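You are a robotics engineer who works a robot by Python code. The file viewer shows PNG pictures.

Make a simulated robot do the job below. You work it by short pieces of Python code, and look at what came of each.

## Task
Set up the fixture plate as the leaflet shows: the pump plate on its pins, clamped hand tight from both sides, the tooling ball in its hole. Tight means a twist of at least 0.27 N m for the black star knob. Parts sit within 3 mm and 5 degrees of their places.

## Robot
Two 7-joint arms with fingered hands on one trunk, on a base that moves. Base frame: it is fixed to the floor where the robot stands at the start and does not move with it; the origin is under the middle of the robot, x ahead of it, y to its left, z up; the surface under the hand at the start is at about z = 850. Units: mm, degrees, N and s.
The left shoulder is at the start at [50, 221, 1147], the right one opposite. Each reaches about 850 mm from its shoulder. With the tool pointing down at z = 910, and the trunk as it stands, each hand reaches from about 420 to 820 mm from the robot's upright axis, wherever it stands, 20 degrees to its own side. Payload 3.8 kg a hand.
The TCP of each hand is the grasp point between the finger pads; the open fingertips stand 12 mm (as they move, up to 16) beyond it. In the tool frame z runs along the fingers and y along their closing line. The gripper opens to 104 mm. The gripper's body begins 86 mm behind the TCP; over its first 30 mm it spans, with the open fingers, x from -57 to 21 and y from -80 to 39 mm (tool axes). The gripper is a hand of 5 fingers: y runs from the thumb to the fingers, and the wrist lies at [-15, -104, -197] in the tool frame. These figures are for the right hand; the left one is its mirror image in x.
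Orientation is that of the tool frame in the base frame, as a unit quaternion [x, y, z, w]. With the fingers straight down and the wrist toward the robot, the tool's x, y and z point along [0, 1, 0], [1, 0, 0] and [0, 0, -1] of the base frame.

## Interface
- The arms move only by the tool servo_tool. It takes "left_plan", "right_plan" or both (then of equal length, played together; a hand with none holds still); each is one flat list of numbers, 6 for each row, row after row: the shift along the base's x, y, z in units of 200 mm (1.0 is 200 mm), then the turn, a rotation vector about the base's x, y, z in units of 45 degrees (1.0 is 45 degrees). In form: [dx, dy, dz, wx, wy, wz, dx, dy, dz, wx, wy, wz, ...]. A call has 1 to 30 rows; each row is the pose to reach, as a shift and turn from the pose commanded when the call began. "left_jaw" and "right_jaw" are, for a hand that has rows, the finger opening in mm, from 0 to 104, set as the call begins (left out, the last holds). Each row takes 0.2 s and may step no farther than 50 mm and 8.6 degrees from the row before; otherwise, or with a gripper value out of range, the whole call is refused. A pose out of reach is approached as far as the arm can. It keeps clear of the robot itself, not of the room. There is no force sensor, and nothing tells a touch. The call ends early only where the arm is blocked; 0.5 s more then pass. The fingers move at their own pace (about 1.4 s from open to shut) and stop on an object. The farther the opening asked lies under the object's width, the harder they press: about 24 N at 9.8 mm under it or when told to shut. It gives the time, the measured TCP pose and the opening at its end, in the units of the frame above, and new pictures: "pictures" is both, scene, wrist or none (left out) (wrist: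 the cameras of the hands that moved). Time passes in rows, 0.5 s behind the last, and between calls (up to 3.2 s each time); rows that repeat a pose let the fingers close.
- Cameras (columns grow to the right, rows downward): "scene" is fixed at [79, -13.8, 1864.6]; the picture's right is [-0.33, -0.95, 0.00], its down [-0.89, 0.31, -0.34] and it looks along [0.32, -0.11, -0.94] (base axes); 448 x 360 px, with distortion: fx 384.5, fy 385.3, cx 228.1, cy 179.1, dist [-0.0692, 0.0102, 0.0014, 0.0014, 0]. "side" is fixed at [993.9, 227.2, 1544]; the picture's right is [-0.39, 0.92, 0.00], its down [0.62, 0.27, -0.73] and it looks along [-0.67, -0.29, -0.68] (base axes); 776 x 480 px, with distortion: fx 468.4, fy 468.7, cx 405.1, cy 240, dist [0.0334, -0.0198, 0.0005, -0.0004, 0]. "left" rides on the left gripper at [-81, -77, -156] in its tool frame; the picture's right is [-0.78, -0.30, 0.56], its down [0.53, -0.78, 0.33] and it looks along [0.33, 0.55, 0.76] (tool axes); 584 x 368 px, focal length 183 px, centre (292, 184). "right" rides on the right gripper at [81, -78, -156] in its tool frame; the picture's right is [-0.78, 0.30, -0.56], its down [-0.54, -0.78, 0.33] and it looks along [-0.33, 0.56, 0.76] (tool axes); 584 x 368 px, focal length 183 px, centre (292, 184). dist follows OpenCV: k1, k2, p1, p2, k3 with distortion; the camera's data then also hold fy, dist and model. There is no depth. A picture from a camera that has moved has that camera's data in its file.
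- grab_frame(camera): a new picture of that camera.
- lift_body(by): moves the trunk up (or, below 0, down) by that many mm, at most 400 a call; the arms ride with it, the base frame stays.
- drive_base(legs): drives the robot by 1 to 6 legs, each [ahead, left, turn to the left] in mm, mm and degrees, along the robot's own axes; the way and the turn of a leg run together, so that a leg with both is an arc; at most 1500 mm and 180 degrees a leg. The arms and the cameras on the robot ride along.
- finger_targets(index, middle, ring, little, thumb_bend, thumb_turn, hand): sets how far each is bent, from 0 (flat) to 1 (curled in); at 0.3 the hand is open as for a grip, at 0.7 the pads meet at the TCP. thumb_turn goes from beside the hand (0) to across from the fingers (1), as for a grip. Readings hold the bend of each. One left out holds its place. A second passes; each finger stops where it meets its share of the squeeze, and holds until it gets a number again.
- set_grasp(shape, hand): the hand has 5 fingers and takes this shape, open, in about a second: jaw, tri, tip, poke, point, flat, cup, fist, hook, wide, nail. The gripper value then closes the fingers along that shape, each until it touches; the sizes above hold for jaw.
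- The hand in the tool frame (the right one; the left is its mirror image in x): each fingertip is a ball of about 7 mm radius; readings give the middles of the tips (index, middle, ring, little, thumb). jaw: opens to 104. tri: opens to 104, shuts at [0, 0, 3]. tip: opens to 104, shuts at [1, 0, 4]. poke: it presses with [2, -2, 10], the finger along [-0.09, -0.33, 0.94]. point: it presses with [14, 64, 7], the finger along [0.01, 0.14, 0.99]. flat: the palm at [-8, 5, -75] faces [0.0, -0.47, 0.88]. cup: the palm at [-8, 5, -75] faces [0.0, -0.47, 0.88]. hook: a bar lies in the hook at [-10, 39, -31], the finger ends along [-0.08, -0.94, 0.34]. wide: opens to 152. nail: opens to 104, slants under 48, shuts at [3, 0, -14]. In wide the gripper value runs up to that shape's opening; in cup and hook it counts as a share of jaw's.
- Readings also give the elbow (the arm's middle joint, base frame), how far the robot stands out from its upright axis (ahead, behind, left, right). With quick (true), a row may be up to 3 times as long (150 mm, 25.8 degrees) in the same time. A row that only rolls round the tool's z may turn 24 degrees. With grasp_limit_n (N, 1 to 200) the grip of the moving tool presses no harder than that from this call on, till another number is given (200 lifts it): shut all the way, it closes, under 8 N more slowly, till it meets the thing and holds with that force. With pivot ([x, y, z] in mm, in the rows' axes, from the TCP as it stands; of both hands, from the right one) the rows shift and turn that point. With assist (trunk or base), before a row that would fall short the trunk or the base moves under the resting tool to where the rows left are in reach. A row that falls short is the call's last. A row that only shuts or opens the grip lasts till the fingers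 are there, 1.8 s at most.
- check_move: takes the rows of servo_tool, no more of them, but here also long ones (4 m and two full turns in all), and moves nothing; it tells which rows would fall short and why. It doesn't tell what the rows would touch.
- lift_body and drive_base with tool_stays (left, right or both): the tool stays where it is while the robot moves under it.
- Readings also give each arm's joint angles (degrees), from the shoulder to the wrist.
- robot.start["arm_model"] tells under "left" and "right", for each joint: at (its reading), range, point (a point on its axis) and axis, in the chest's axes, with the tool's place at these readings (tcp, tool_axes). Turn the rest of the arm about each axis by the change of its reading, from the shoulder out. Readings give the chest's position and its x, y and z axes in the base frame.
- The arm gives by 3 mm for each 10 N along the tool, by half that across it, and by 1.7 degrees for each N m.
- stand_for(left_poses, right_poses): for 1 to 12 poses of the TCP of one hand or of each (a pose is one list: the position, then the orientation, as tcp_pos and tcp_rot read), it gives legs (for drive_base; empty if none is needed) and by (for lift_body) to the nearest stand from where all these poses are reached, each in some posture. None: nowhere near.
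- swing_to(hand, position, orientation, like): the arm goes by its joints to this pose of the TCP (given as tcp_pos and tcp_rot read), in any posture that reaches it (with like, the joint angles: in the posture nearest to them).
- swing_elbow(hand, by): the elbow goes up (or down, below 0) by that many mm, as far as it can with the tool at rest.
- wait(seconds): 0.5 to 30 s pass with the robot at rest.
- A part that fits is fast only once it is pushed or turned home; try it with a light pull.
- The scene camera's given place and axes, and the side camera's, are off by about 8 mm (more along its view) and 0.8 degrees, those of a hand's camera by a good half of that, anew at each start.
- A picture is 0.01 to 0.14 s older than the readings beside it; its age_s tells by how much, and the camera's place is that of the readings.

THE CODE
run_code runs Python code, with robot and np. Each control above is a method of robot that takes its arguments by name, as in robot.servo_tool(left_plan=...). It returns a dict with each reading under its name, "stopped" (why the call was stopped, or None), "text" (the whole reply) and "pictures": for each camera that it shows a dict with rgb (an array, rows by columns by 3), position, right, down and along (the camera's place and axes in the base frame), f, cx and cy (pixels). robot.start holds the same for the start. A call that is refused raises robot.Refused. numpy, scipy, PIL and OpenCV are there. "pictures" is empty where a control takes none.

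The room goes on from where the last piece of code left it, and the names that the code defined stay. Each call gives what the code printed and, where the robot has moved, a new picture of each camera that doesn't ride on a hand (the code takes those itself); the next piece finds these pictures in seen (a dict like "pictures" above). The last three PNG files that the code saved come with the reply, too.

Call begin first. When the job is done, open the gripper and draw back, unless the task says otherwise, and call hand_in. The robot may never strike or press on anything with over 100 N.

Request:
begin()

```text
The code runs in /workdir/runs/start0.
clock: 0.0
left_tcp_pos: [492.8, -60.9, 1183.8]
left_tcp_rot: [0.707, 0.707, 0.0, 0.0]
left_opening: 103.8
left_shape: jaw
left_bend: [0.3, 0.3, 0.3, 0.3, 0.3, 0.97]
left_fingertips: [[-6.2, 57.5, 2.5], [11.1, 59.3, 4.4], [28.2, 60.3, 0.4], [43.2, 56.8, -19.0], [-0.7, -58.6, 1.6]]
left_joint angles: [115.3, 10.5, -69.6, 87.2, 69.1, -104.7, 70.5]
left_elbow: [323.9, 247.4, 1244.5]
right_tcp_pos: [266.2, -338.5, 1190.2]
right_tcp_rot: [0.708, 0.707, 0.0, 0.0]
right_opening: 103.7
right_shape: jaw
right_bend: [0.3, 0.3, 0.3, 0.3, 0.3, 0.97]
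right_fingertips: [[5.5, 58.6, 2.9], [-10.8, 59.2, 3.9], [-28.0, 59.6, 1.0], [-43.4, 57.6, -19.7], [-0.3, -59.9, 1.6]]
right_joint angles: [80.1, 129.0, -22.3, 134.6, 125.2, -81.0, 22.3]
right_elbow: [-106.5, -455.0, 1226.9]
trunk travel left (down, up): [-225.0, 231.0]
robot x, y, heading: [1.1, -1.4, -0.2]
stands out: [569.0, 325.0, 316.0, 533.0]
chest position: [10.9, 1.0, 1151.1]
chest axes: [[0.99, 0.0, -0.141], [0.0, 1.0, 0.0001], [0.141, -0.0001, 0.99]]
at 0 s; pictures: scene, side
```

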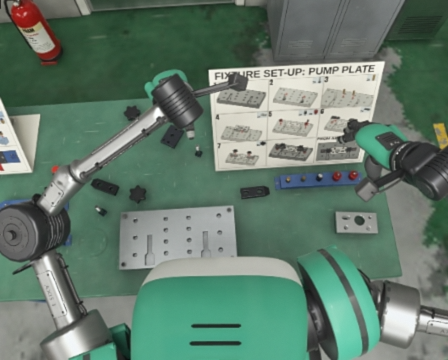

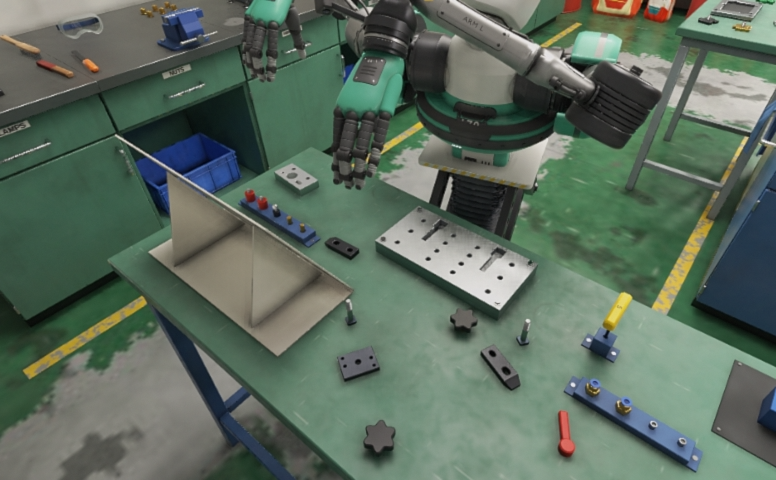

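```python
from PIL import Image
import cv2, json
print(robot.start.keys())
print(robot.start['arm_model'])
for k,v in robot.start['pictures'].items(): print(k,{a:b for a,b in v.items() if a!='rgb'})
def save(p,name,s=1,box=None):
    im=Image.fromarray(np.asarray(p['rgb'] if isinstance(p,dict) else p).astype(np.uint8))
    if box: im=im.crop(box)
    if s!=1: im=im.resize((int(im.width*s),int(im.height*s)),Image.LANCZOS)
    im.save(name)
l=robot.grab_frame(camera='left'); r=robot.grab_frame(camera='right')
print(l.keys()); print(l['text'])
save(l['pictures']['left'],'l.png',2); save(r['pictures']['right'],'r.png',2)
save(robot.start['pictures']['scene'],'s.png',3)
```

```text
dict_keys(['stopped', 'text', 'clock', 'left_tcp_pos', 'left_tcp_rot', 'left_opening', 'left_shape', 'left_bend', 'left_fingertips', 'left_joint angles', 'left_elbow', 'right_tcp_pos', 'right_tcp_rot', 'right_opening', 'right_shape', 'right_bend', 'right_fingertips', 'right_joint angles', 'right_elbow', 'trunk travel left (down, up)', 'robot x, y, heading', 'stands out', 'chest position', 'chest axes', 'pictures', 'arm_model'])
{'left': {'at': [115.34, 10.49, -69.58, 87.16, 69.11, -104.74, 70.48], 'range': [[-66.0, 170.0], [-23.0, 147.0], [-147.0, 147.0], [2.0, 144.0], [-164.0, 164.0], [-115.0, 115.0], [-172.0, 172.0]], 'point': [[39.8, 152.2, 0.2], [39.8, 221.2, 0.2], [117.6, 237.2, 37.1], [299.4, 247.1, 134.6], [330.8, 158.2, 189.4], [341.7, -45.0, 280.6], [380.6, -45.0, 241.8]], 'axis': [[0.0, -1.0, 0.0001], [-0.4282, 0.0001, 0.9037], [-0.8886, -0.1821, -0.421], [0.4587, -0.3431, -0.8197], [-0.0488, 0.9113, -0.4088], [-0.6654, -0.3349, -0.6671], [-0.7079, -0.0003, 0.7063]], 'slides': [False, False, False, False, False, False, False], 'tcp': [472.8, -60.0, 100.0], 'tool_axes': [[-0.0007, 1.0, -0.0004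], [0.9901, 0.0008, 0.1403], [0.1403, -0.0002, -0.9901]]}, 'right': {'at': [80.09, 128.98, -22.29, 134.59, 125.23, -81.01, 22.34], 'range': [[-66.0, 170.0], [-23.0, 147.0], [-147.0, 147.0], [2.0, 144.0], [-164.0, 164.0], [-115.0, 115.0], [-172.0, 172.0]], 'point': [[39.8, -152.0, 0.3], [39.8, -221.0, 0.3], [-14.5, -289.1, 9.7], [-127.9, -455.0, 57.3], [-52.4, -436.9, 133.8], [116.1, -353.1, 253.6], [155.1, -353.1, 214.8]], 'axis': [[0.0, -1.0, 0.0001], [-0.1719, -0.0001, -0.9851], [-0.6197, -0.7773, 0.1082], [-0.6433, 0.5821, 0.4973], [0.7552, 0.3758, 0.537], [0.2684, -0.9248, 0.2697], [0.7087, -0.0001, -0.7055]], 'slides': [False, False, False, False, False, False, False], 'tcp': [247.4, -338.1, 73.1], 'tool_axes': [[-0.0003, 1.0, -0.0004], [0.9899, 0.0004, 0.1414], [0.1414, -0.0003, -0.9899]]}}
scene {'position': array([  79. ,  -13.8, 1864.6]), 'right': array([-0.3254, -0.9456,  0.    ]), 'down': array([-0.8897,  0.3061, -0.3387]), 'along': array([ 0.3203, -0.1102, -0.9409]), 'f': 384.5, 'cx': 228.1, 'cy': 179.1, 'fy': 385.3, 'dist': array([-0.0692,  0.0102,  0.0014,  0.0014,  0.    ]), 'model': 'radial', 'age_s': 0.048}
right {'position': array([ 189.6, -257.5, 1346.2]), 'right': array([ 0.2975, -0.7757,  0.5566]), 'down': array([-0.7766, -0.5356, -0.3315]), 'along': array([ 0.5552, -0.3337, -0.7618]), 'f': 182.9, 'cx': 292.0, 'cy': 184.0, 'age_s': 0.041}
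left {'position': array([ 416.9, -140.9, 1340.2]), 'right': array([-0.2963, -0.7764, -0.5563]), 'down': array([-0.7779,  0.5341, -0.331 ]), 'along': array([ 0.5541,  0.3347, -0.7622]), 'f': 182.9, 'cx': 292.0, 'cy': 184.0, 'age_s': 0.035}
side {'position': array([ 993.9,  227.2, 1544. ]), 'right': array([-0.3924,  0.9198,  0.    ]), 'down': array([ 0.625 ,  0.2667, -0.7337]), 'along': array([-0.6748, -0.2879, -0.6795]), 'f': 468.4, 'cx': 405.1, 'cy': 240.0, 'fy': 468.7, 'dist': array([ 0.0334, -0.0198,  0.0005, -0.0004,  0.    ]), 'model': 'radial', 'age_s': 0.082}
dict_keys(['stopped', 'text', 'taken', 'pictures'])
taken
at 0 s; pictures: l.png, r.png, s.png
```

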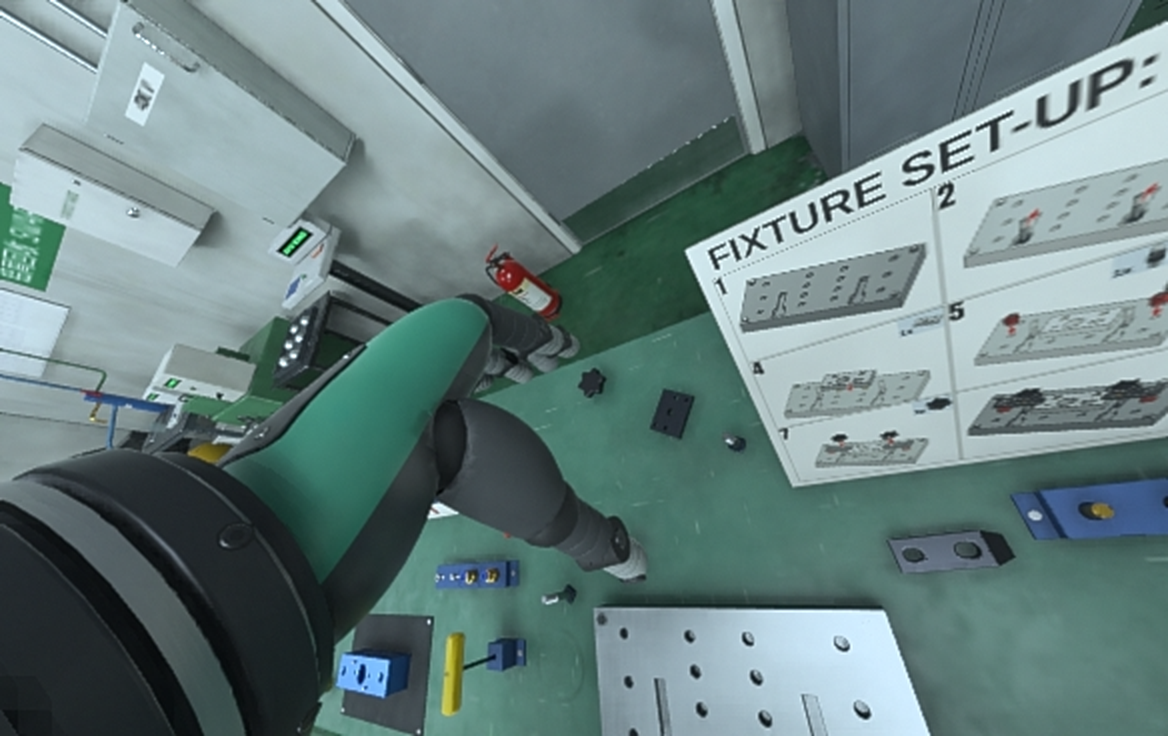

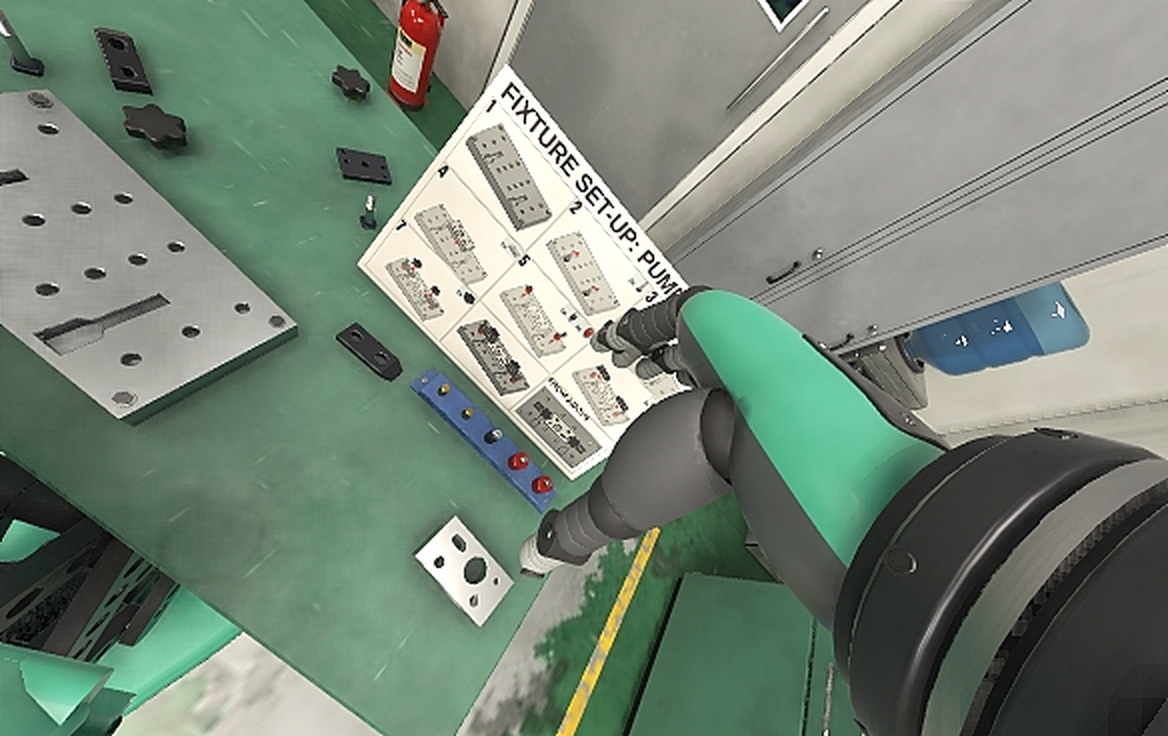

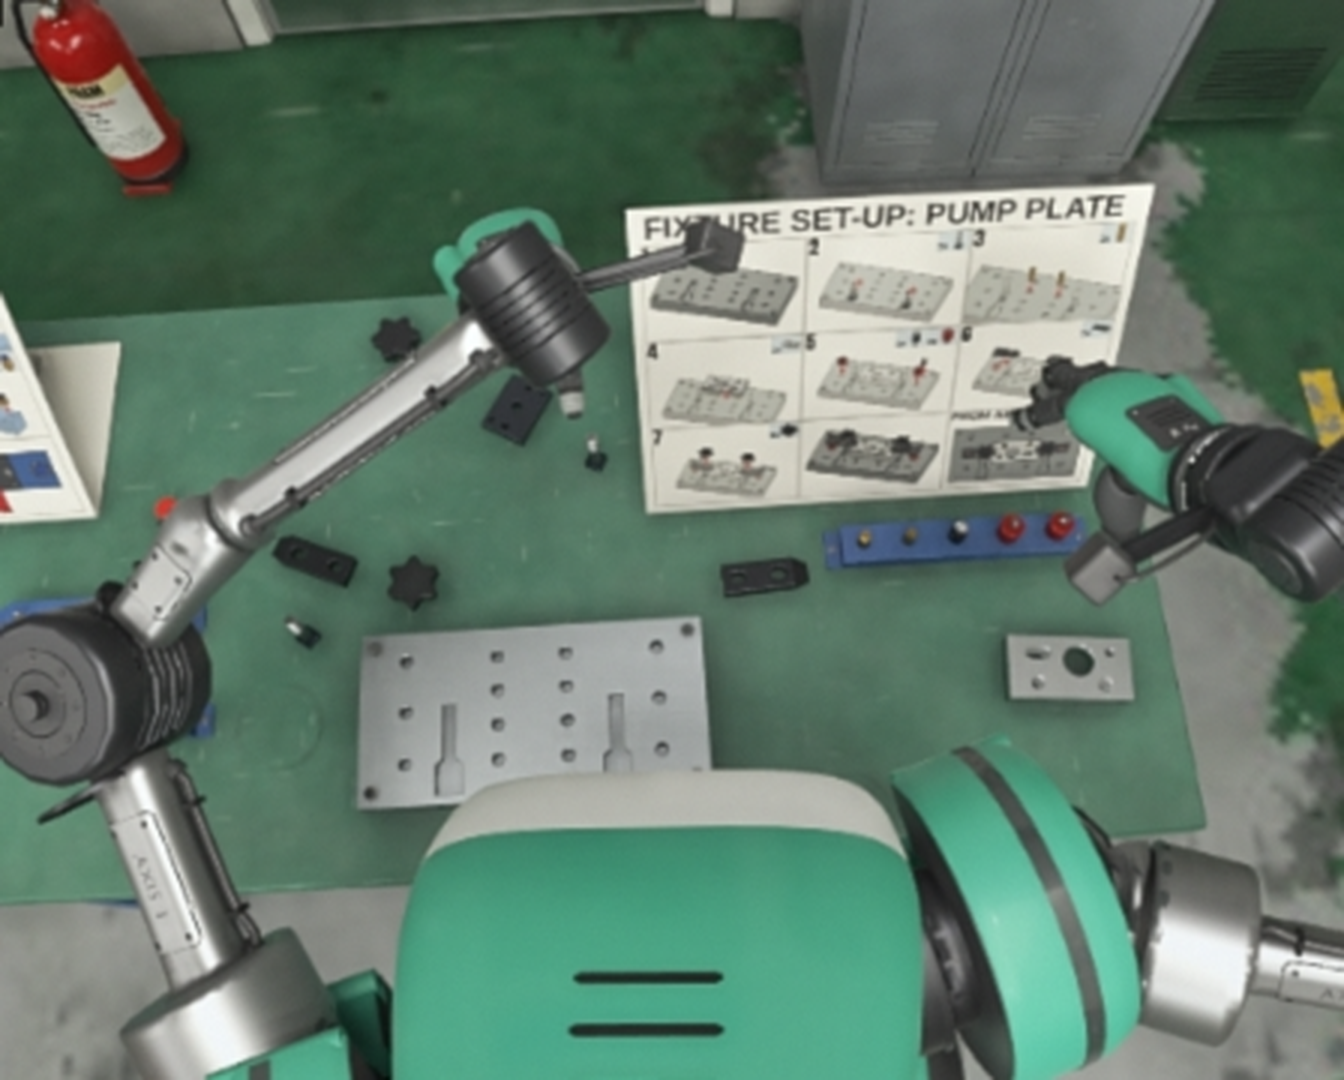

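```python
from scipy.spatial.transform import Rotation as Rot
np.set_printoptions(precision=2,suppress=True,linewidth=150)
def Kd(p):
    K=np.array([[p['f'],0,p['cx']],[0,p.get('fy',p['f']),p['cy']],[0,0,1.]])
    return K,np.array(p.get('dist',np.zeros(5)),float)
def Rc(p): return np.array([p['right'],p['down'],p['along']],float).T
def ray(p,u,v):
    K,d=Kd(p)
    x=cv2.undistortPoints(np.array([[[u,v]]],float),K,d)[0,0]
    w=Rc(p)@np.array([x[0],x[1],1]); return np.array(p['position'],float),w/np.linalg.norm(w)
def onz(p,u,v,z=850):
    o,w=ray(p,u,v); return o+w*(z-o[2])/w[2]
def proj(p,X):
    X=np.atleast_2d(np.array(X,float)); K,d=Kd(p)
    c=(X-p['position'])@Rc(p)
    return cv2.projectPoints(c,np.zeros(3),np.zeros(3),K,d)[0][:,0]
def tri(obs):
    A=np.zeros((3,3));b=np.zeros(3);rs=[]
    for p,u,v in obs:
        o,w=ray(p,u,v);M=np.eye(3)-np.outer(w,w);A+=M;b+=M@o;rs.append((o,M))
    X=np.linalg.solve(A,b)
    return X,[round(float(np.linalg.norm(M@(X-o))),1) for o,M in rs]
S0=robot.start['pictures']['scene'];D0=robot.start['pictures']['side']
L0=l['pictures']['left'];R0=r['pictures']['right']
for n,(u,v) in dict(pl_fl=(362,637),pl_fr=(702,618),pl_nl=(358,808),pump=(1070,667),rackL=(835,550),rackR=(1080,535),clampR=(765,577),clampL=(315,560),knob1=(413,581),knob2=(396,338),bolt1=(306,635),bolt2=(596,460),leafBL=(647,513),leafBR=(1088,485),tabR=(1205,828),tabL=(0,903),blk=(515,410)).items():
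    print(n,onz(S0,u/3,v/3))
print('leaf TL',tri([(S0,627/3,210/3),(D0,353,287),(L0,686/2,250/2),(R0,508/2,66/2)]))
print('leaf BL',tri([(S0,647/3,513/3),(L0,793/2,486/2),(R0,359/2,265/2)]))
print('leaf TR',tri([(S0,1153/3,185/3),(D0,116,136)]))
print('plate FL',tri([(S0,362/3,637/3),(D0,500,309),(L0,595/2,608/2),(R0,48/2,90/2)]))
print('plate FR',tri([(S0,702/3,618/3),(D0,376,240),(L0,884/2,608/2),(R0,297/2,323/2)]))
save(D0,'d.png',2)
```

```text
pl_fl [429.02 176.92 850.  ]
pl_fr [ 345.33 -122.5   850.  ]
pl_nl [280.86 217.1  850.  ]
pump [ 193.34 -422.07  850.  ]
rackL [ 366.86 -261.33  850.  ]
rackR [ 305.47 -485.85  850.  ]
clampR [ 363.38 -190.45  850.  ]
clampL [515.74 201.56 850.  ]
knob1 [465.69 119.05 850.  ]
knob2 [719.72  72.3  850.  ]
bolt1 [447.6  225.61 850.  ]
bolt2 [526.31 -78.13 850.  ]
leafBL [ 458.79 -107.3   850.  ]
leafBR [ 349.06 -515.47  850.  ]
tabR [  23.7  -473.63  850.  ]
tabL [300.77 535.97 850.  ]
blk [602.93 -19.16 850.  ]
leaf TL (array([ 635.35, -118.41, 1076.23]), [35.8, 110.8, 41.4, 41.2])
leaf BL (array([ 470.26, -112.12,  849.14]), [11.3, 3.3, 8.8])
leaf TR (array([ 500.89, -557.53, 1098.48]), [2.4, 2.4])
plate FL (array([431.57, 171.82, 873.68]), [10.2, 2.4, 2.9, 9.8])
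plate FR (array([ 350.1 , -119.85,  870.78]), [9.9, 5.0, 5.5, 10.3])
at 0 s; pictures: d.png
```

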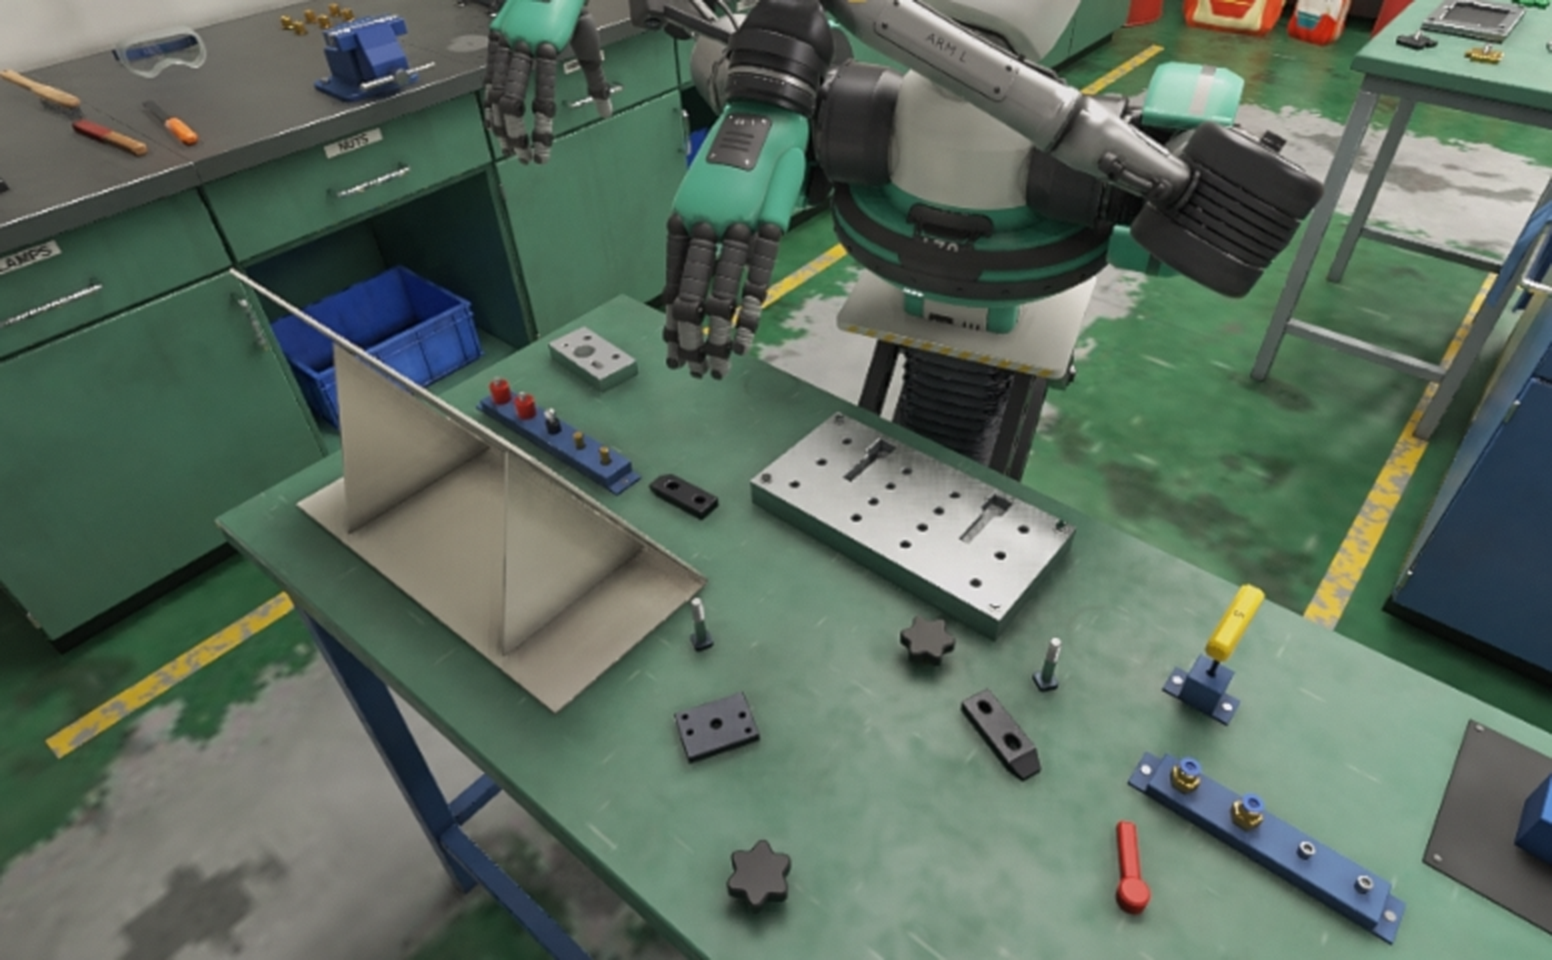

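```python
for n,(u,v) in dict(legA=(630,190),legB=(668,140),bluecab=(695,305),greencab=(30,325),greencab2=(270,170),gc3=(345,160),tableleg=(232,445)).items(): print(n,onz(D0,u,v,0))
st=robot.drive_base(legs=[[-200,55,0],[0,0,-15.3]])
print(st['text'])
```

```text
legA [-1388.63   542.16     0.  ]
legB [-2026.78   720.81     0.  ]
bluecab [-648.14  845.9     0.  ]
greencab [  510.95 -1613.76     0.  ]
greencab2 [ -779.78 -1375.63     0.  ]
gc3 [-1042.03 -1029.32     0.  ]
tableleg [ 590.63 -560.84    0.  ]
clock: 2.6
left_tcp_pos: [256.8, -134.8, 1184.0]
left_tcp_rot: [0.796, 0.605, 0.0, 0.0]
left_opening: 103.5
left_shape: jaw
left_bend: [0.3, 0.3, 0.3, 0.3, 0.3, 0.97]
left_fingertips: [[-6.2, 57.5, 2.5], [11.1, 59.3, 4.4], [28.2, 60.3, 0.4], [43.2, 56.8, -19.0], [-0.7, -58.6, 1.6]]
left_joint angles: [115.3, 10.5, -69.6, 87.2, 69.1, -104.8, 70.5]
left_elbow: [177.9, 204.5, 1243.9]
right_tcp_pos: [-35.7, -342.5, 1189.5]
right_tcp_rot: [0.796, 0.605, 0.0, 0.001]
right_opening: 103.9
right_shape: jaw
right_bend: [0.3, 0.3, 0.3, 0.3, 0.3, 0.97]
right_fingertips: [[5.5, 58.6, 2.9], [-10.8, 59.2, 3.9], [-28.0, 59.6, 1.0], [-43.4, 57.6, -19.7], [-0.3, -59.9, 1.6]]
right_joint angles: [80.1, 129.0, -22.3, 134.6, 125.2, -81.0, 22.3]
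right_elbow: [-424.4, -352.1, 1227.1]
trunk travel left (down, up): [-225.0, 231.0]
robot x, y, heading: [-201.5, 55.0, -15.8]
stands out: [569.0, 357.0, 316.0, 533.0]
chest position: [-190.2, 52.0, 1152.6]
chest axes: [[0.954, -0.2649, -0.1406], [0.2675, 0.9636, -0.0003], [0.1356, -0.0374, 0.9901]]
at 3 s; pictures: scene, side
```

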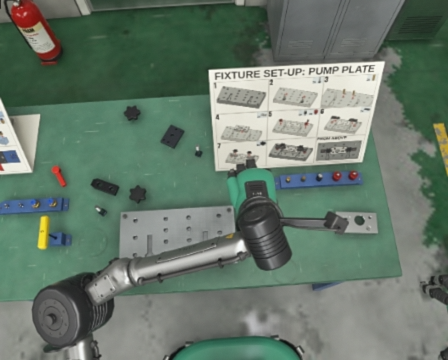

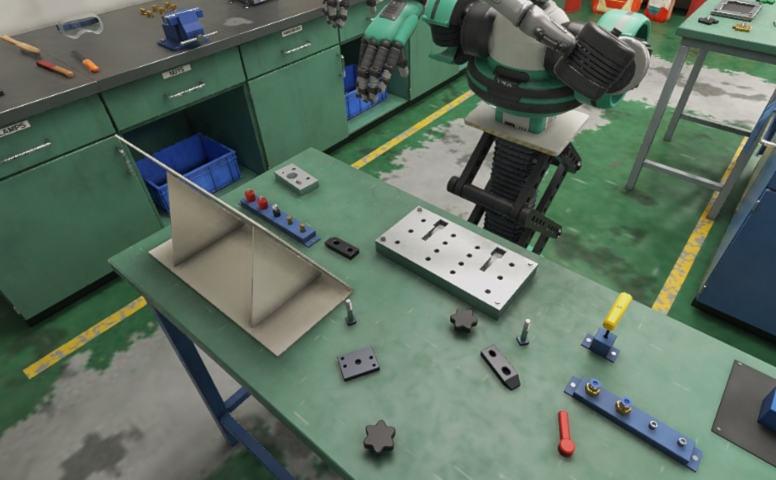

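```python
TH=np.radians(-15.5)
RT=Rot.from_euler('z',TH).as_matrix()   # table->base
def B(p): return RT@np.array(p,float)
def T(p): return np.array(p,float)@RT
DOWN=np.array([[0,1,0],[1,0,0],[0,0,-1.]]).T
def Rz(d): return Rot.from_euler('z',d,degrees=True).as_matrix()
def Ry(d): return Rot.from_euler('y',d,degrees=True).as_matrix()
def Rx(d): return Rot.from_euler('x',d,degrees=True).as_matrix()
def ori(yaw=0,pitch=0,roll=0):
    # table frame; pitch>0 : fingers point forward (along the tool y)
    return Rz(yaw)@Ry(-pitch)@Rx(roll)@DOWN
last={}
cmd={}
def upd(st):
    for k,v in st.items():
        if k not in('pictures',): last[k]=v
    return st
def meas(h): return T(last[h+'_tcp_pos']),RT.T@Rot.from_quat(last[h+'_tcp_rot']).as_matrix()
def sync(h=None):
    for x in ([h] if h else ['left','right']): cmd[x]=meas(x)
upd(st);sync()
def rows_for(h,wps,step=40,astep=7.5):
    p0,R0_=cmd[h];rows=[];pp,Rp=p0,R0_
    for p,R in wps:
        p=np.array(p,float);R=Rp if R is None else R
        rv=Rot.from_matrix(R@Rp.T).as_rotvec()
        n=max(1,int(np.ceil(max(np.linalg.norm(p-pp)/step,np.degrees(np.linalg.norm(rv))/astep)-1e-6)))
        for i in range(1,n+1):
            rows.append((pp+(p-pp)*i/n,Rot.from_rotvec(rv*i/n).as_matrix()@Rp))
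        pp,Rp=p,R
    return rows
def flat(h,rows):
    p0,R0_=cmd[h];o=[]
    for p,R in rows:
        o+=list(B(p-p0)/200)+list(B(Rot.from_matrix(R@R0_.T).as_rotvec())/np.radians(45))
    return [float(x) for x in o]
def status(h):
    p,R=meas(h);pc,Rc_=cmd[h]
    print(h,'t=%.0f'%last['clock'],'pos',p,'err',p-pc,'rot err',np.degrees(Rot.from_matrix(R@Rc_.T).as_rotvec()),'open',last[h+'_opening'],'q',last[h+'_joint angles'])
def path(h,wps,jaw=None,step=40,astep=7.5,hold=0,quiet=False,**kw):
    rows=rows_for(h,wps,step,astep);rows+=[rows[-1]]*hold
    while rows:
        ch,rows=rows[:30],rows[30:]
        a={h+'_plan':flat(h,ch)}
        if jaw is not None: a[h+'_jaw']=float(jaw);jaw=None
        st=upd(robot.servo_tool(**a,**kw))
        cmd[h]=ch[-1]
        if st['stopped']:
            print('STOPPED',st['stopped']);status(h);sync(h);return st
    if not quiet: status(h)
    return st
def go(h,p=None,R=None,**kw):
    return path(h,[(cmd[h][0] if p is None else p,R)],**kw)
def rel(h,d,**kw): return go(h,cmd[h][0]+np.array(d,float),**kw)
def check(h,wps):
    rows=rows_for(h,wps,400,60)
    return robot.check_move(**{h+'_plan':flat(h,rows)})['text']
def grab(c):
    p=dict(robot.grab_frame(camera=c)['pictures'][c]);return tt(p)
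def tt(p):
    p=dict(p)
    for k in('position','right','down','along'): p[k]=T(p[k])
    return p
S0,D0,L0,R0=[tt(x) for x in (S0,D0,L0,R0)]
print(cmd,T([-201.5,55,0]))
print(check('left',[([330,330,1150],ori(0))]))
print(check('right',[([330,-330,1170],ori(0)),([440,-290,1050],ori(0,20))]))
```

```text
{'left': (array([ 283.48,  -61.27, 1184.  ]), array([[ 0.,  1.,  0.],
       [ 1., -0.,  0.],
       [ 0.,  0., -1.]])), 'right': (array([  57.13, -339.58, 1189.5 ]), array([[ 0.,  1.,  0.],
       [ 1., -0., -0.],
       [-0.,  0., -1.]]))} [-208.87   -0.85    0.  ]
every row is in reach
left fingertips at the last pose, as now bent (base frame): [[461.0, 208.0, 1148.0], [467.0, 224.0, 1147.0], [472.0, 240.0, 1151.0], [473.0, 256.0, 1170.0], [350.0, 245.0, 1149.0]]
every row is in reach
right fingertips at the last pose, as now bent (base frame): [[402.0, -406.0, 1067.0], [398.0, -423.0, 1067.0], [393.0, -439.0, 1070.0], [380.0, -451.0, 1088.0], [294.0, -383.0, 1028.0]]
at 3 s; pictures: scene, side
```

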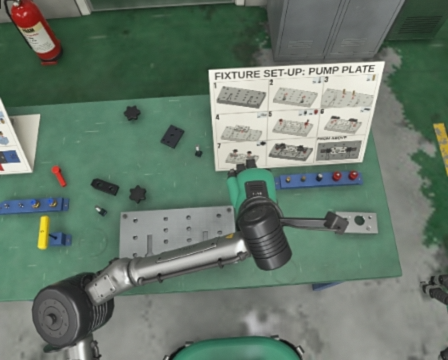

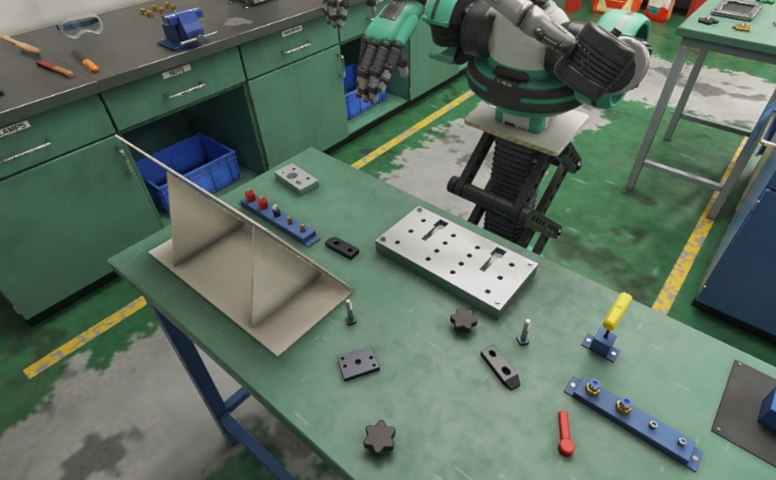

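```python
go('left',[300,380,1150],ori(0))
path('right',[([330,-330,1170],ori(0)),([400,-330,1000],ori(0,0))])
p1=grab('right');save(p1,'r.png',2)
```

```text
left t=6 pos [ 299.85  379.64 1150.5 ] err [-0.15 -0.36  0.5 ] rot err [-0.02  0.16 -0.03] open 103.5 q [103.6, 75.5, -62.1, 100.3, 82.2, -88.7, 23.0]
right t=9 pos [ 399.76 -330.49  999.5 ] err [-0.24 -0.49 -0.5 ] rot err [-0.07 -0.09  0.13] open 103.9 q [-28.9, 134.4, 22.4, 92.6, 105.8, -34.7, 31.6]
at 9 s; pictures: scene, side, r.png
```

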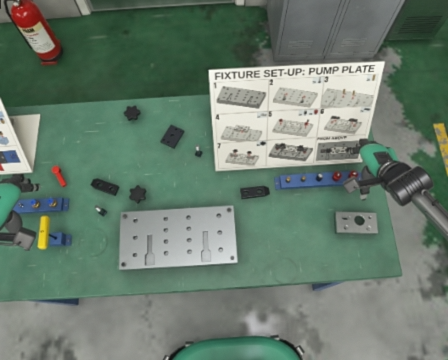

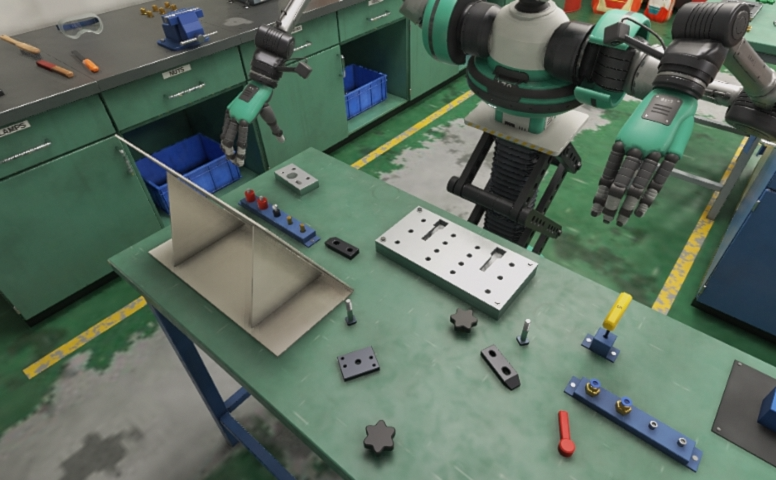

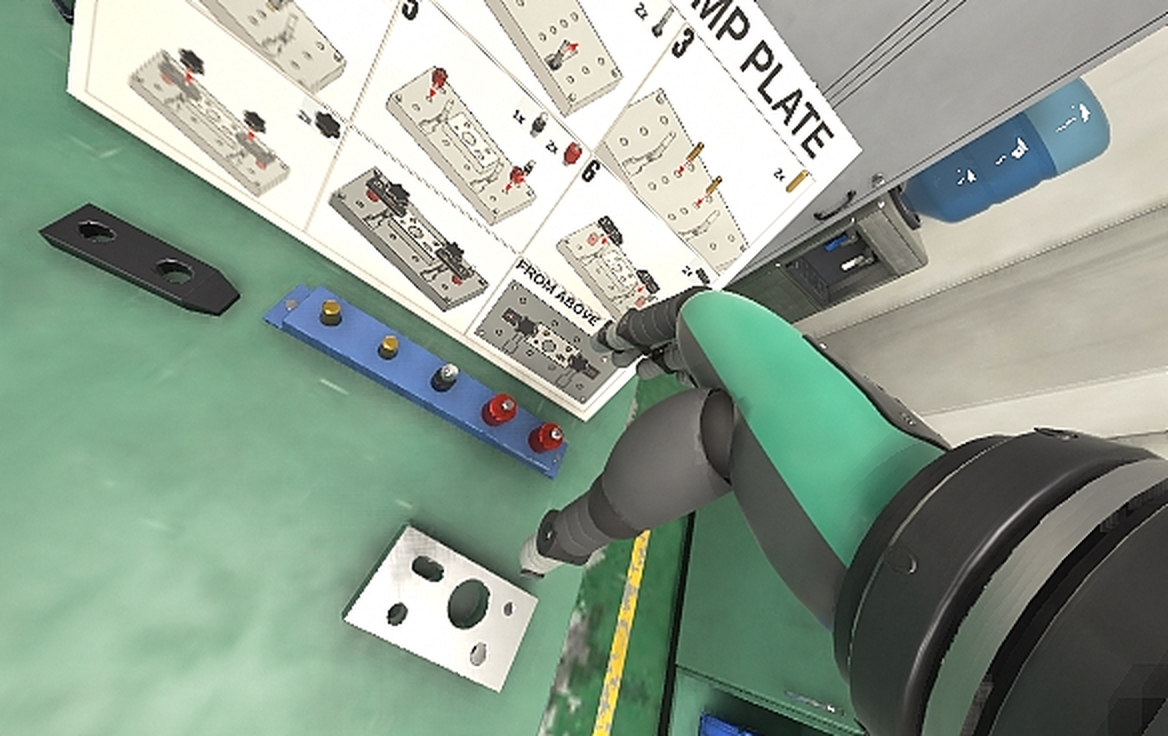

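```python
BL=tri([(R0,359/2,265/2),(p1,68/2,92/2),(L0,793/2,486/2)]);print(BL)
BR=tri([(R0,572/2,479/2),(p1,586/2,420/2)]);print(BR)
TL=tri([(R0,508/2,66/2),(L0,686/2,250/2)]);print(TL)
TR=tri([(p1,862/2,149/2),(D0,116,136),(S0,1153/3,185/3)]);print(TR)
def rect(p,O,ex,ey,w,h,s=3,interp=cv2.INTER_CUBIC):
    xs,ys=np.meshgrid(np.arange(int(w*s))/s,np.arange(int(h*s))/s)
    X=np.array(O,float)+xs[...,None]*np.array(ex,float)+ys[...,None]*np.array(ey,float)
    c=(X-p['position'])@Rc(p);K,d=Kd(p)
    z=np.where(c[...,2]>1,c[...,2],1e-3)
    x=c[...,0]/z;y=c[...,1]/z;r2=x*x+y*y
    if d.any():
        k=1+d[0]*r2+d[1]*r2*r2
        x,y=x*k+2*d[2]*x*y+d[3]*(r2+2*x*x),y*k+d[2]*(r2+2*y*y)+2*d[3]*x*y
    return cv2.remap(np.asarray(p['rgb']),np.clip(K[0,0]*x+K[0,2],-9,2000).astype('f4'),np.clip(K[1,1]*y+K[1,2],-9,2000).astype('f4'),interp)
LO=np.array([628,18,1095.]);LX=np.array([0,-1,0.]);LY=np.array([478-628,0,853-1095.]);LH=np.linalg.norm(LY);LY/=LH;LN=np.cross(LY,LX);print(LH,LN)
save(rect(p1,LO,LX,LY,430,290,3.5),'a.png')
```

```text
(array([485.52,  13.82, 863.09]), [0.6, 0.7, 1.3])
(array([ 485.83, -401.33,  861.12]), [0.7, 0.7])
(array([ 632.96,   13.51, 1120.16]), [0.7, 0.7])
(array([ 629.91, -397.19, 1110.63]), [10.7, 10.5, 4.6])
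284.7174037532655 [-0.85  0.    0.53]
at 9 s; pictures: a.png
```

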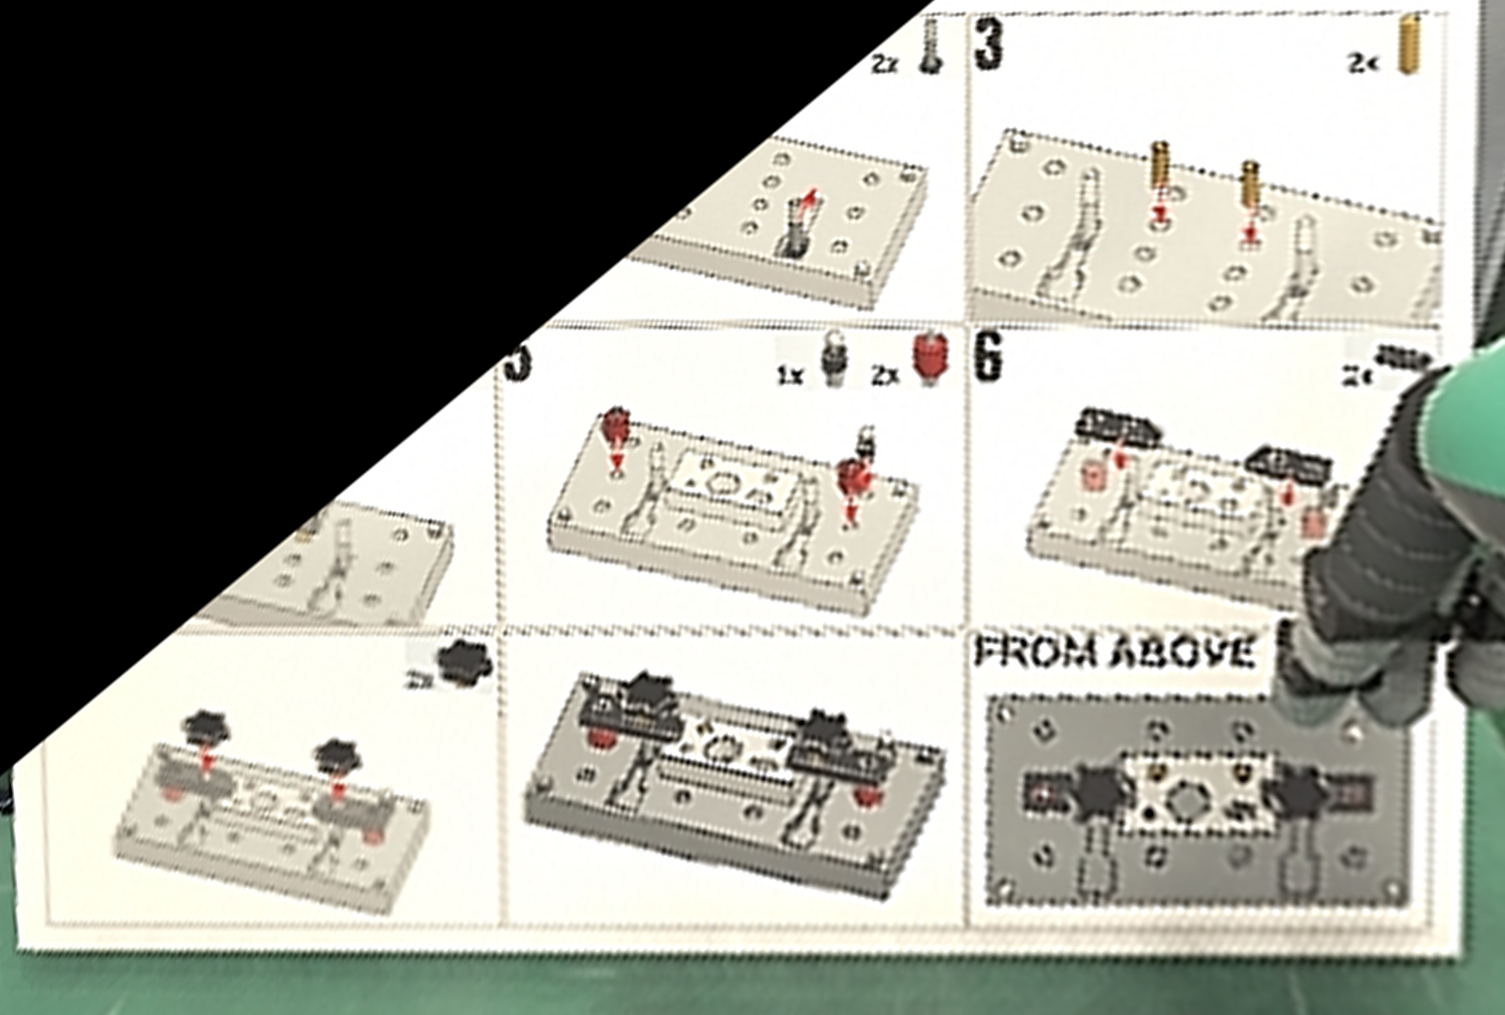

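```python
LO=np.array([633,13.5,1120.]);LY=np.array([485.6-633,0,862-1120.]);LH=np.linalg.norm(LY);LY/=LH;LN=np.cross(LY,LX)
def camtool(h,p):
    P,R=meas(h);return R.T@(p['position']-P),R.T@Rc(p)
CT={'right':camtool('right',p1)}
pl=grab('left');CT['left']=camtool('left',pl);print(CT)
def fake(h,P,R):
    t,C=CT[h];W=R@C
    return dict(position=P+R@t,right=W[:,0],down=W[:,1],along=W[:,2],f=182.9,cx=292.,cy=184.)
import itertools
HP=np.array(list(itertools.product([-58,28],[-52,50],[-129,0])),float)
HP=np.vstack([HP,[[-15+i,-104+j,-197+k] for i,j,k in itertools.product([-50,50],repeat=3)],[[81+i,-78+j,-156+k] for i,j,k in itertools.product([-22,22],repeat=3)]])
def viewscore(x,box,h='right'):
    P=x[:3];R=ori(*x[3:]);p=fake(h,P,R)
    W=P+HP@R.T
    pen=max(0,28-((W-LO)@LN).min())+max(0,915-W[:,2].min())
    pts=np.array([LO+LX*a+LY*b for a in box[0::2] for b in box[1::2]])
    c=(pts-p['position'])@Rc(p)
    if c[:,2].min()<10: return 1e3
    uv=c[:,:2]/c[:,2:]*182.9+[292,184]
    pen+=np.maximum(0,4-uv).sum()+np.maximum(0,uv[:,1]-364).sum()+np.maximum(0,np.minimum(uv[:,0]-280,uv[:,1]-130)).sum()+np.maximum(0,uv[:,0]-580).sum()
    sv=[]
    for q in pts:
        cc=(np.array([q,q+LX,q+LY])-p['position'])@Rc(p);u=cc[:,:2]/cc[:,2:]*182.9
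        sv.append(np.linalg.svd(u[1:]-u[0])[1][1])
    return pen*0.05-np.mean(sv)
from scipy.optimize import differential_evolution as de
views={}
for n,box in dict(above=(275,195,410,280),p8=(145,195,280,280),p3=(275,45,410,115),p4=(15,115,145,195),p5=(145,115,280,195),p2=(145,45,280,115)).items():
    o=de(viewscore,[(350,650),(-450,50),(900,1200),(-30,40),(-15,35),(-25,25)],args=(box,),seed=0,maxiter=60,popsize=10,polish=False)
    views[n]=o.x;print(n,o.x,o.fun)
```

```text
{'right': (array([  80.58,  -76.81, -156.02]), array([[-0.78, -0.53, -0.33],
       [ 0.3 , -0.78,  0.56],
       [-0.56,  0.33,  0.76]])), 'left': (array([ -80.93,  -77.28, -155.75]), array([[-0.78,  0.53,  0.33],
       [-0.29, -0.78,  0.56],
       [ 0.56,  0.33,  0.76]]))}
above [ 447.44 -413.16  948.65  -28.07   24.75  -24.86] -1.2790036398697364
p8 [ 450.18 -291.44  944.92  -28.09   25.04  -17.89] -1.2799350245670722
p3 [ 529.76 -414.22 1071.92  -29.74   34.67  -24.51] -1.457022368665104
p4 [ 490.94 -156.35 1004.18  -29.34   34.71  -19.79] -1.388468898164509
p5 [ 490.53 -282.47 1011.61  -29.62   32.16  -24.72] -1.3829019345191675
p2 [ 528.16 -286.33 1075.85  -28.43   30.28  -24.76] -1.424643135367974
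at 9 s; pictures: none, as the robot has not moved
```

```python
upd(robot.set_grasp(shape='fist',hand='right'))
VP={}
Rv=ori(-25,28,-20)
wps={'p3':[520,-414,1075],'p2':[520,-286,1078],'p1':[520,-156,1078],'p4':[485,-156,1012],'p5':[485,-283,1012],'p6':[485,-414,1012],'above':[448,-413,958],'p8':[448,-291,958]}
for n,P in wps.items():
    W=np.array(P)+HP@Rv.T;print(n,((W-LO)@LN).min(),W[:,2].min())
print(check('right',[([440,-380,1080],Rv)]+[(P,Rv) for P in wps.values()]))
```

```text
p3 35.3090115996069 1042.1318745918911
p2 36.79721095002983 1045.1318745918911
p1 36.79721095002983 1045.1318745918911
p4 34.44678483891409 979.1318745918911
p5 34.44678483891409 979.1318745918911
p6 34.44678483891409 979.1318745918911
above 39.78572524938661 925.1318745918911
p8 39.78572524938661 925.1318745918911
right hand would fall short: row 3, 4, 5, 6 (row 3: joint 1, 2 at its end (1 is at the shoulder); short by 28.0 mm and 0.0 degrees; another posture of the arm reaches the last pose; with assist the robot looks for a place from which the rows are in reach)
right fingertips at the last pose, as now bent (base frame): [[348.0, -363.0, 1002.0], [336.0, -373.0, 1004.0], [322.0, -378.0, 1008.0], [313.0, -385.0, 1016.0], [380.0, -389.0, 978.0]]
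at 11 s; pictures: scene, side
```

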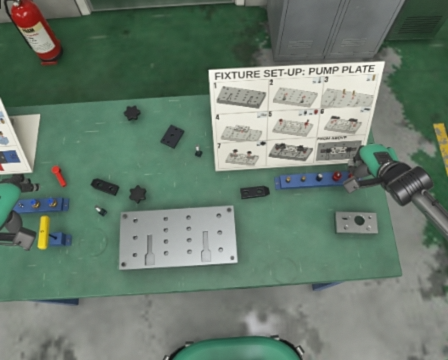

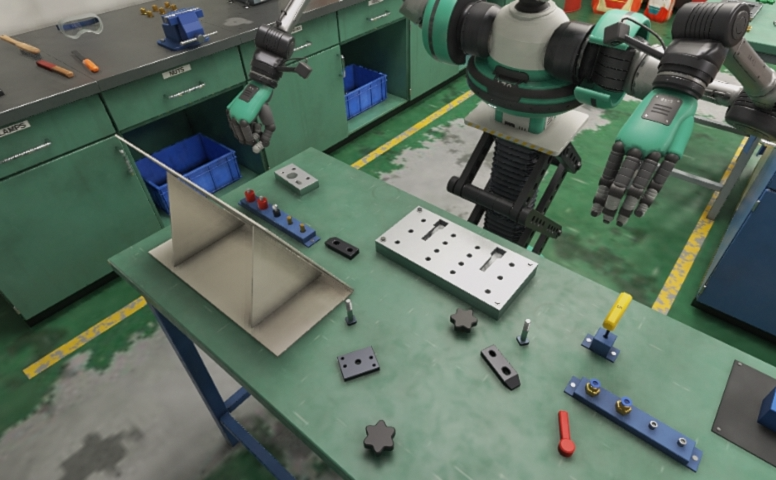

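```python
AM=robot.start['arm_model']
from scipy.optimize import least_squares
def chest():
    return T(last['chest position']),RT.T@np.array(last['chest axes'],float).T
def fk(h,q,ch=None,full=False):
    m=AM[h];R=np.eye(3);t=np.zeros(3);pts=[]
    for i in range(7):
        ax=np.array(m['axis'][i],float);ax/=np.linalg.norm(ax);p=np.array(m['point'][i],float)
        pts.append(R@p+t)
        Ri=Rot.from_rotvec(ax*np.radians(q[i]-m['at'][i])).as_matrix()
        t=t+R@(p-Ri@p);R=R@Ri
    P=R@np.array(m['tcp'])+t;Rt=R@np.array(m['tool_axes'],float).T
    c,C=ch or chest()
    if full: return c+C@P,C@Rt,np.array([c+C@x for x in pts])
    return c+C@P,C@Rt
for h in('left','right'):
    print(fk(h,last[h+'_joint angles'],full=True),meas(h),T(last[h+'_elbow']))
def ik(h,P,R,q0,ch=None,wq=0.02):
    rg=np.array(AM[h]['range'],float);ch=ch or chest();mid=rg.mean(1);half=(rg[:,1]-rg[:,0])/2
    def f(q):
        p,r=fk(h,q,ch)
        return np.r_[p-P,Rot.from_matrix(r@R.T).as_rotvec()*300,wq*(q-q0),2*((q-mid)/half)**4]
    o=least_squares(f,np.clip(q0,rg[:,0]+1,rg[:,1]-1),bounds=(rg[:,0],rg[:,1]),max_nfev=60)
    return o.x,np.linalg.norm(o.fun[:6])
for n,P in wps.items():
    q,e=ik('right',np.array(P,float),Rv,np.array([80,60,-50,90,70,-70,30.]));print(n,q,e,fk('right',q,full=True)[2][3])
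```

```text
(array([ 299.68,  378.81, 1152.36]), array([[-0.,  1.,  0.],
       [ 1.,  0., -0.],
       [-0.,  0., -1.]]), array([[-158.4 ,  150.02, 1147.29],
       [-158.46,  219.03, 1147.29],
       [-136.76,  303.85, 1149.42],
       [ -62.06,  495.25, 1170.48],
       [  28.07,  481.17, 1230.23],
       [ 195.05,  393.85, 1349.47],
       [ 228.17,  393.85, 1305.63]])) (array([ 299.48,  379.85, 1150.9 ]), array([[-0.,  1., -0.],
       [ 1.,  0., -0.],
       [-0., -0., -1.]])) [ -59.35  498.78 1171.8 ]
(array([ 399.41, -331.44, 1000.31]), array([[-0.,  1.,  0.],
       [ 1.,  0., -0.],
       [-0.,  0., -1.]]), array([[-158.12, -154.19, 1147.39],
       [-158.07, -223.19, 1147.4 ],
       [-121.2 , -285.75, 1196.41],
       [  -8.35, -423.75, 1300.67],
       [  97.84, -413.07, 1278.57],
       [ 294.6 , -346.32, 1197.38],
       [ 327.8 , -346.34, 1153.52]])) (array([ 399.85, -330.46,  999.5 ]), array([[-0.,  1.,  0.],
       [ 1.,  0., -0.],
       [-0.,  0., -1.]])) [  -6.51 -424.06 1299.6 ]
p3 [ 90.25  42.45 -68.63  70.07  16.62 -74.94  49.74] 0.008711235699306617 [  75.38 -399.79 1126.12]
p2 [ 94.95  29.79 -76.04  70.12  16.67 -86.41  57.85] 0.011057725730181689 [ 109.68 -343.15 1139.83]
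p1 [100.06  10.86 -83.82  57.81  20.44 -91.74  64.56] 0.015351992795666791 [ 133.97 -249.09 1160.58]
p4 [ 92.99  17.16 -85.09  71.96  16.61 -96.88  71.93] 0.016179058850026594 [ 128.75 -280.97 1124.3 ]
p5 [ 86.21  35.57 -75.6   82.57  11.91 -89.94  64.43] 0.012656504490736607 [  92.29 -369.56 1102.25]
p6 [ 80.24  49.37 -66.83  82.55  12.46 -76.74  56.77] 0.009210269731303927 [  46.27 -426.96 1093.87]
above [ 71.4   54.89 -66.02  92.07   8.48 -77.84  63.54] 0.010710931825103869 [  17.29 -446.4  1072.76]
p8 [ 77.65  41.18 -74.43  92.34   7.14 -91.79  69.17] 0.014449619021296038 [  68.33 -393.87 1071.54]
at 11 s; pictures: none, as the robot has not moved
```

```python
go('right',[300,-380,1130],ori(0))
st=upd(robot.swing_elbow(hand='right',by=-180));print(st['stopped']);status('right');print(T(last['right_elbow']))
```

```text
right t=12 pos [ 298.51 -379.63 1130.2 ] err [-1.49  0.37  0.2 ] rot err [ 0.11 -0.23  0.13] open 0.2 q [5.6, 118.1, 14.9, 103.5, 107.0, -59.0, 22.2]
None
right t=15 pos [ 298.83 -379.65 1130.2 ] err [-1.17  0.35  0.2 ] rot err [ 0.    0.   -0.03] open 0.2 q [-57.3, 101.4, 94.0, 103.1, 85.6, -82.4, 24.6]
[ -75.8  -500.87 1179.2 ]
at 15 s; pictures: scene, side
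```

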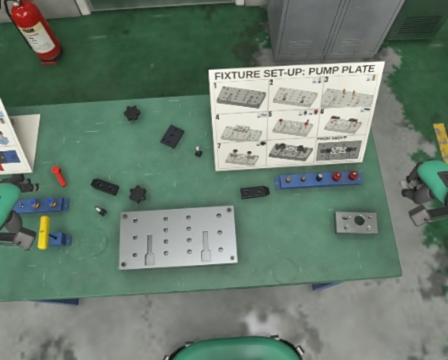

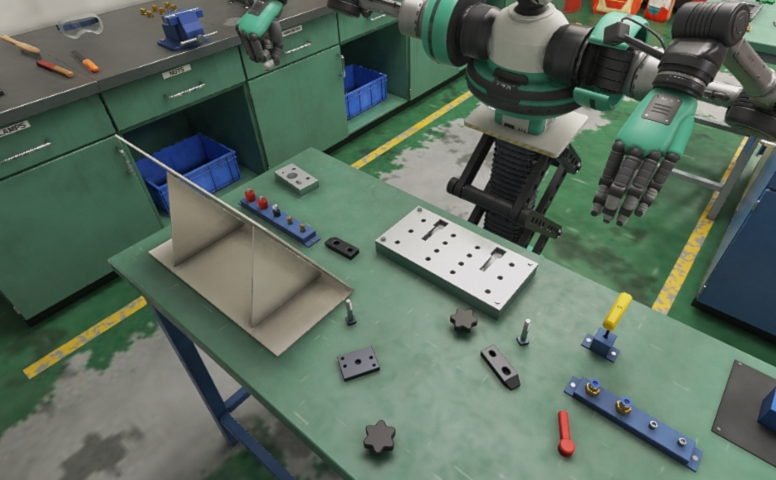

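```python
def swing(h,P,R,like=None):
    kw={} if like is None else dict(like=[float(x) for x in like])
    st=upd(robot.swing_to(hand=h,position=[float(x) for x in B(P)],orientation=[float(x) for x in Rot.from_matrix(RT@R).as_quat()],**kw))
    if st['stopped']: print('STOPPED',st['stopped']);sync(h)
    else: cmd[h]=(np.array(P,float),R)
    status(h)
swing('right',[300,-380,1150],ori(0),[103.6, 75.5, -62.1, 100.3, 82.2, -88.7, 23.0])
print(check('right',[([440,-380,1080],Rv)]+[(P,Rv) for P in wps.values()]))
```

```text
right t=20 pos [ 299.69 -381.28 1150.2 ] err [-0.31 -1.28  0.2 ] rot err [0.39 0.13 0.06] open 0.2 q [-38.1, 104.4, 79.2, 99.0, 90.6, -84.2, 23.5]
right hand would fall short: row 3, 4, 5, 6 (row 3: joint 1, 2 at its end (1 is at the shoulder); short by 12.0 mm and 0.0 degrees; another posture of the arm reaches the last pose; with assist the robot looks for a place from which the rows are in reach)
right fingertips at the last pose, as now bent (base frame): [[348.0, -363.0, 1002.0], [335.0, -371.0, 1005.0], [322.0, -375.0, 1013.0], [313.0, -380.0, 1020.0], [378.0, -387.0, 977.0]]
at 20 s; pictures: scene, side
```

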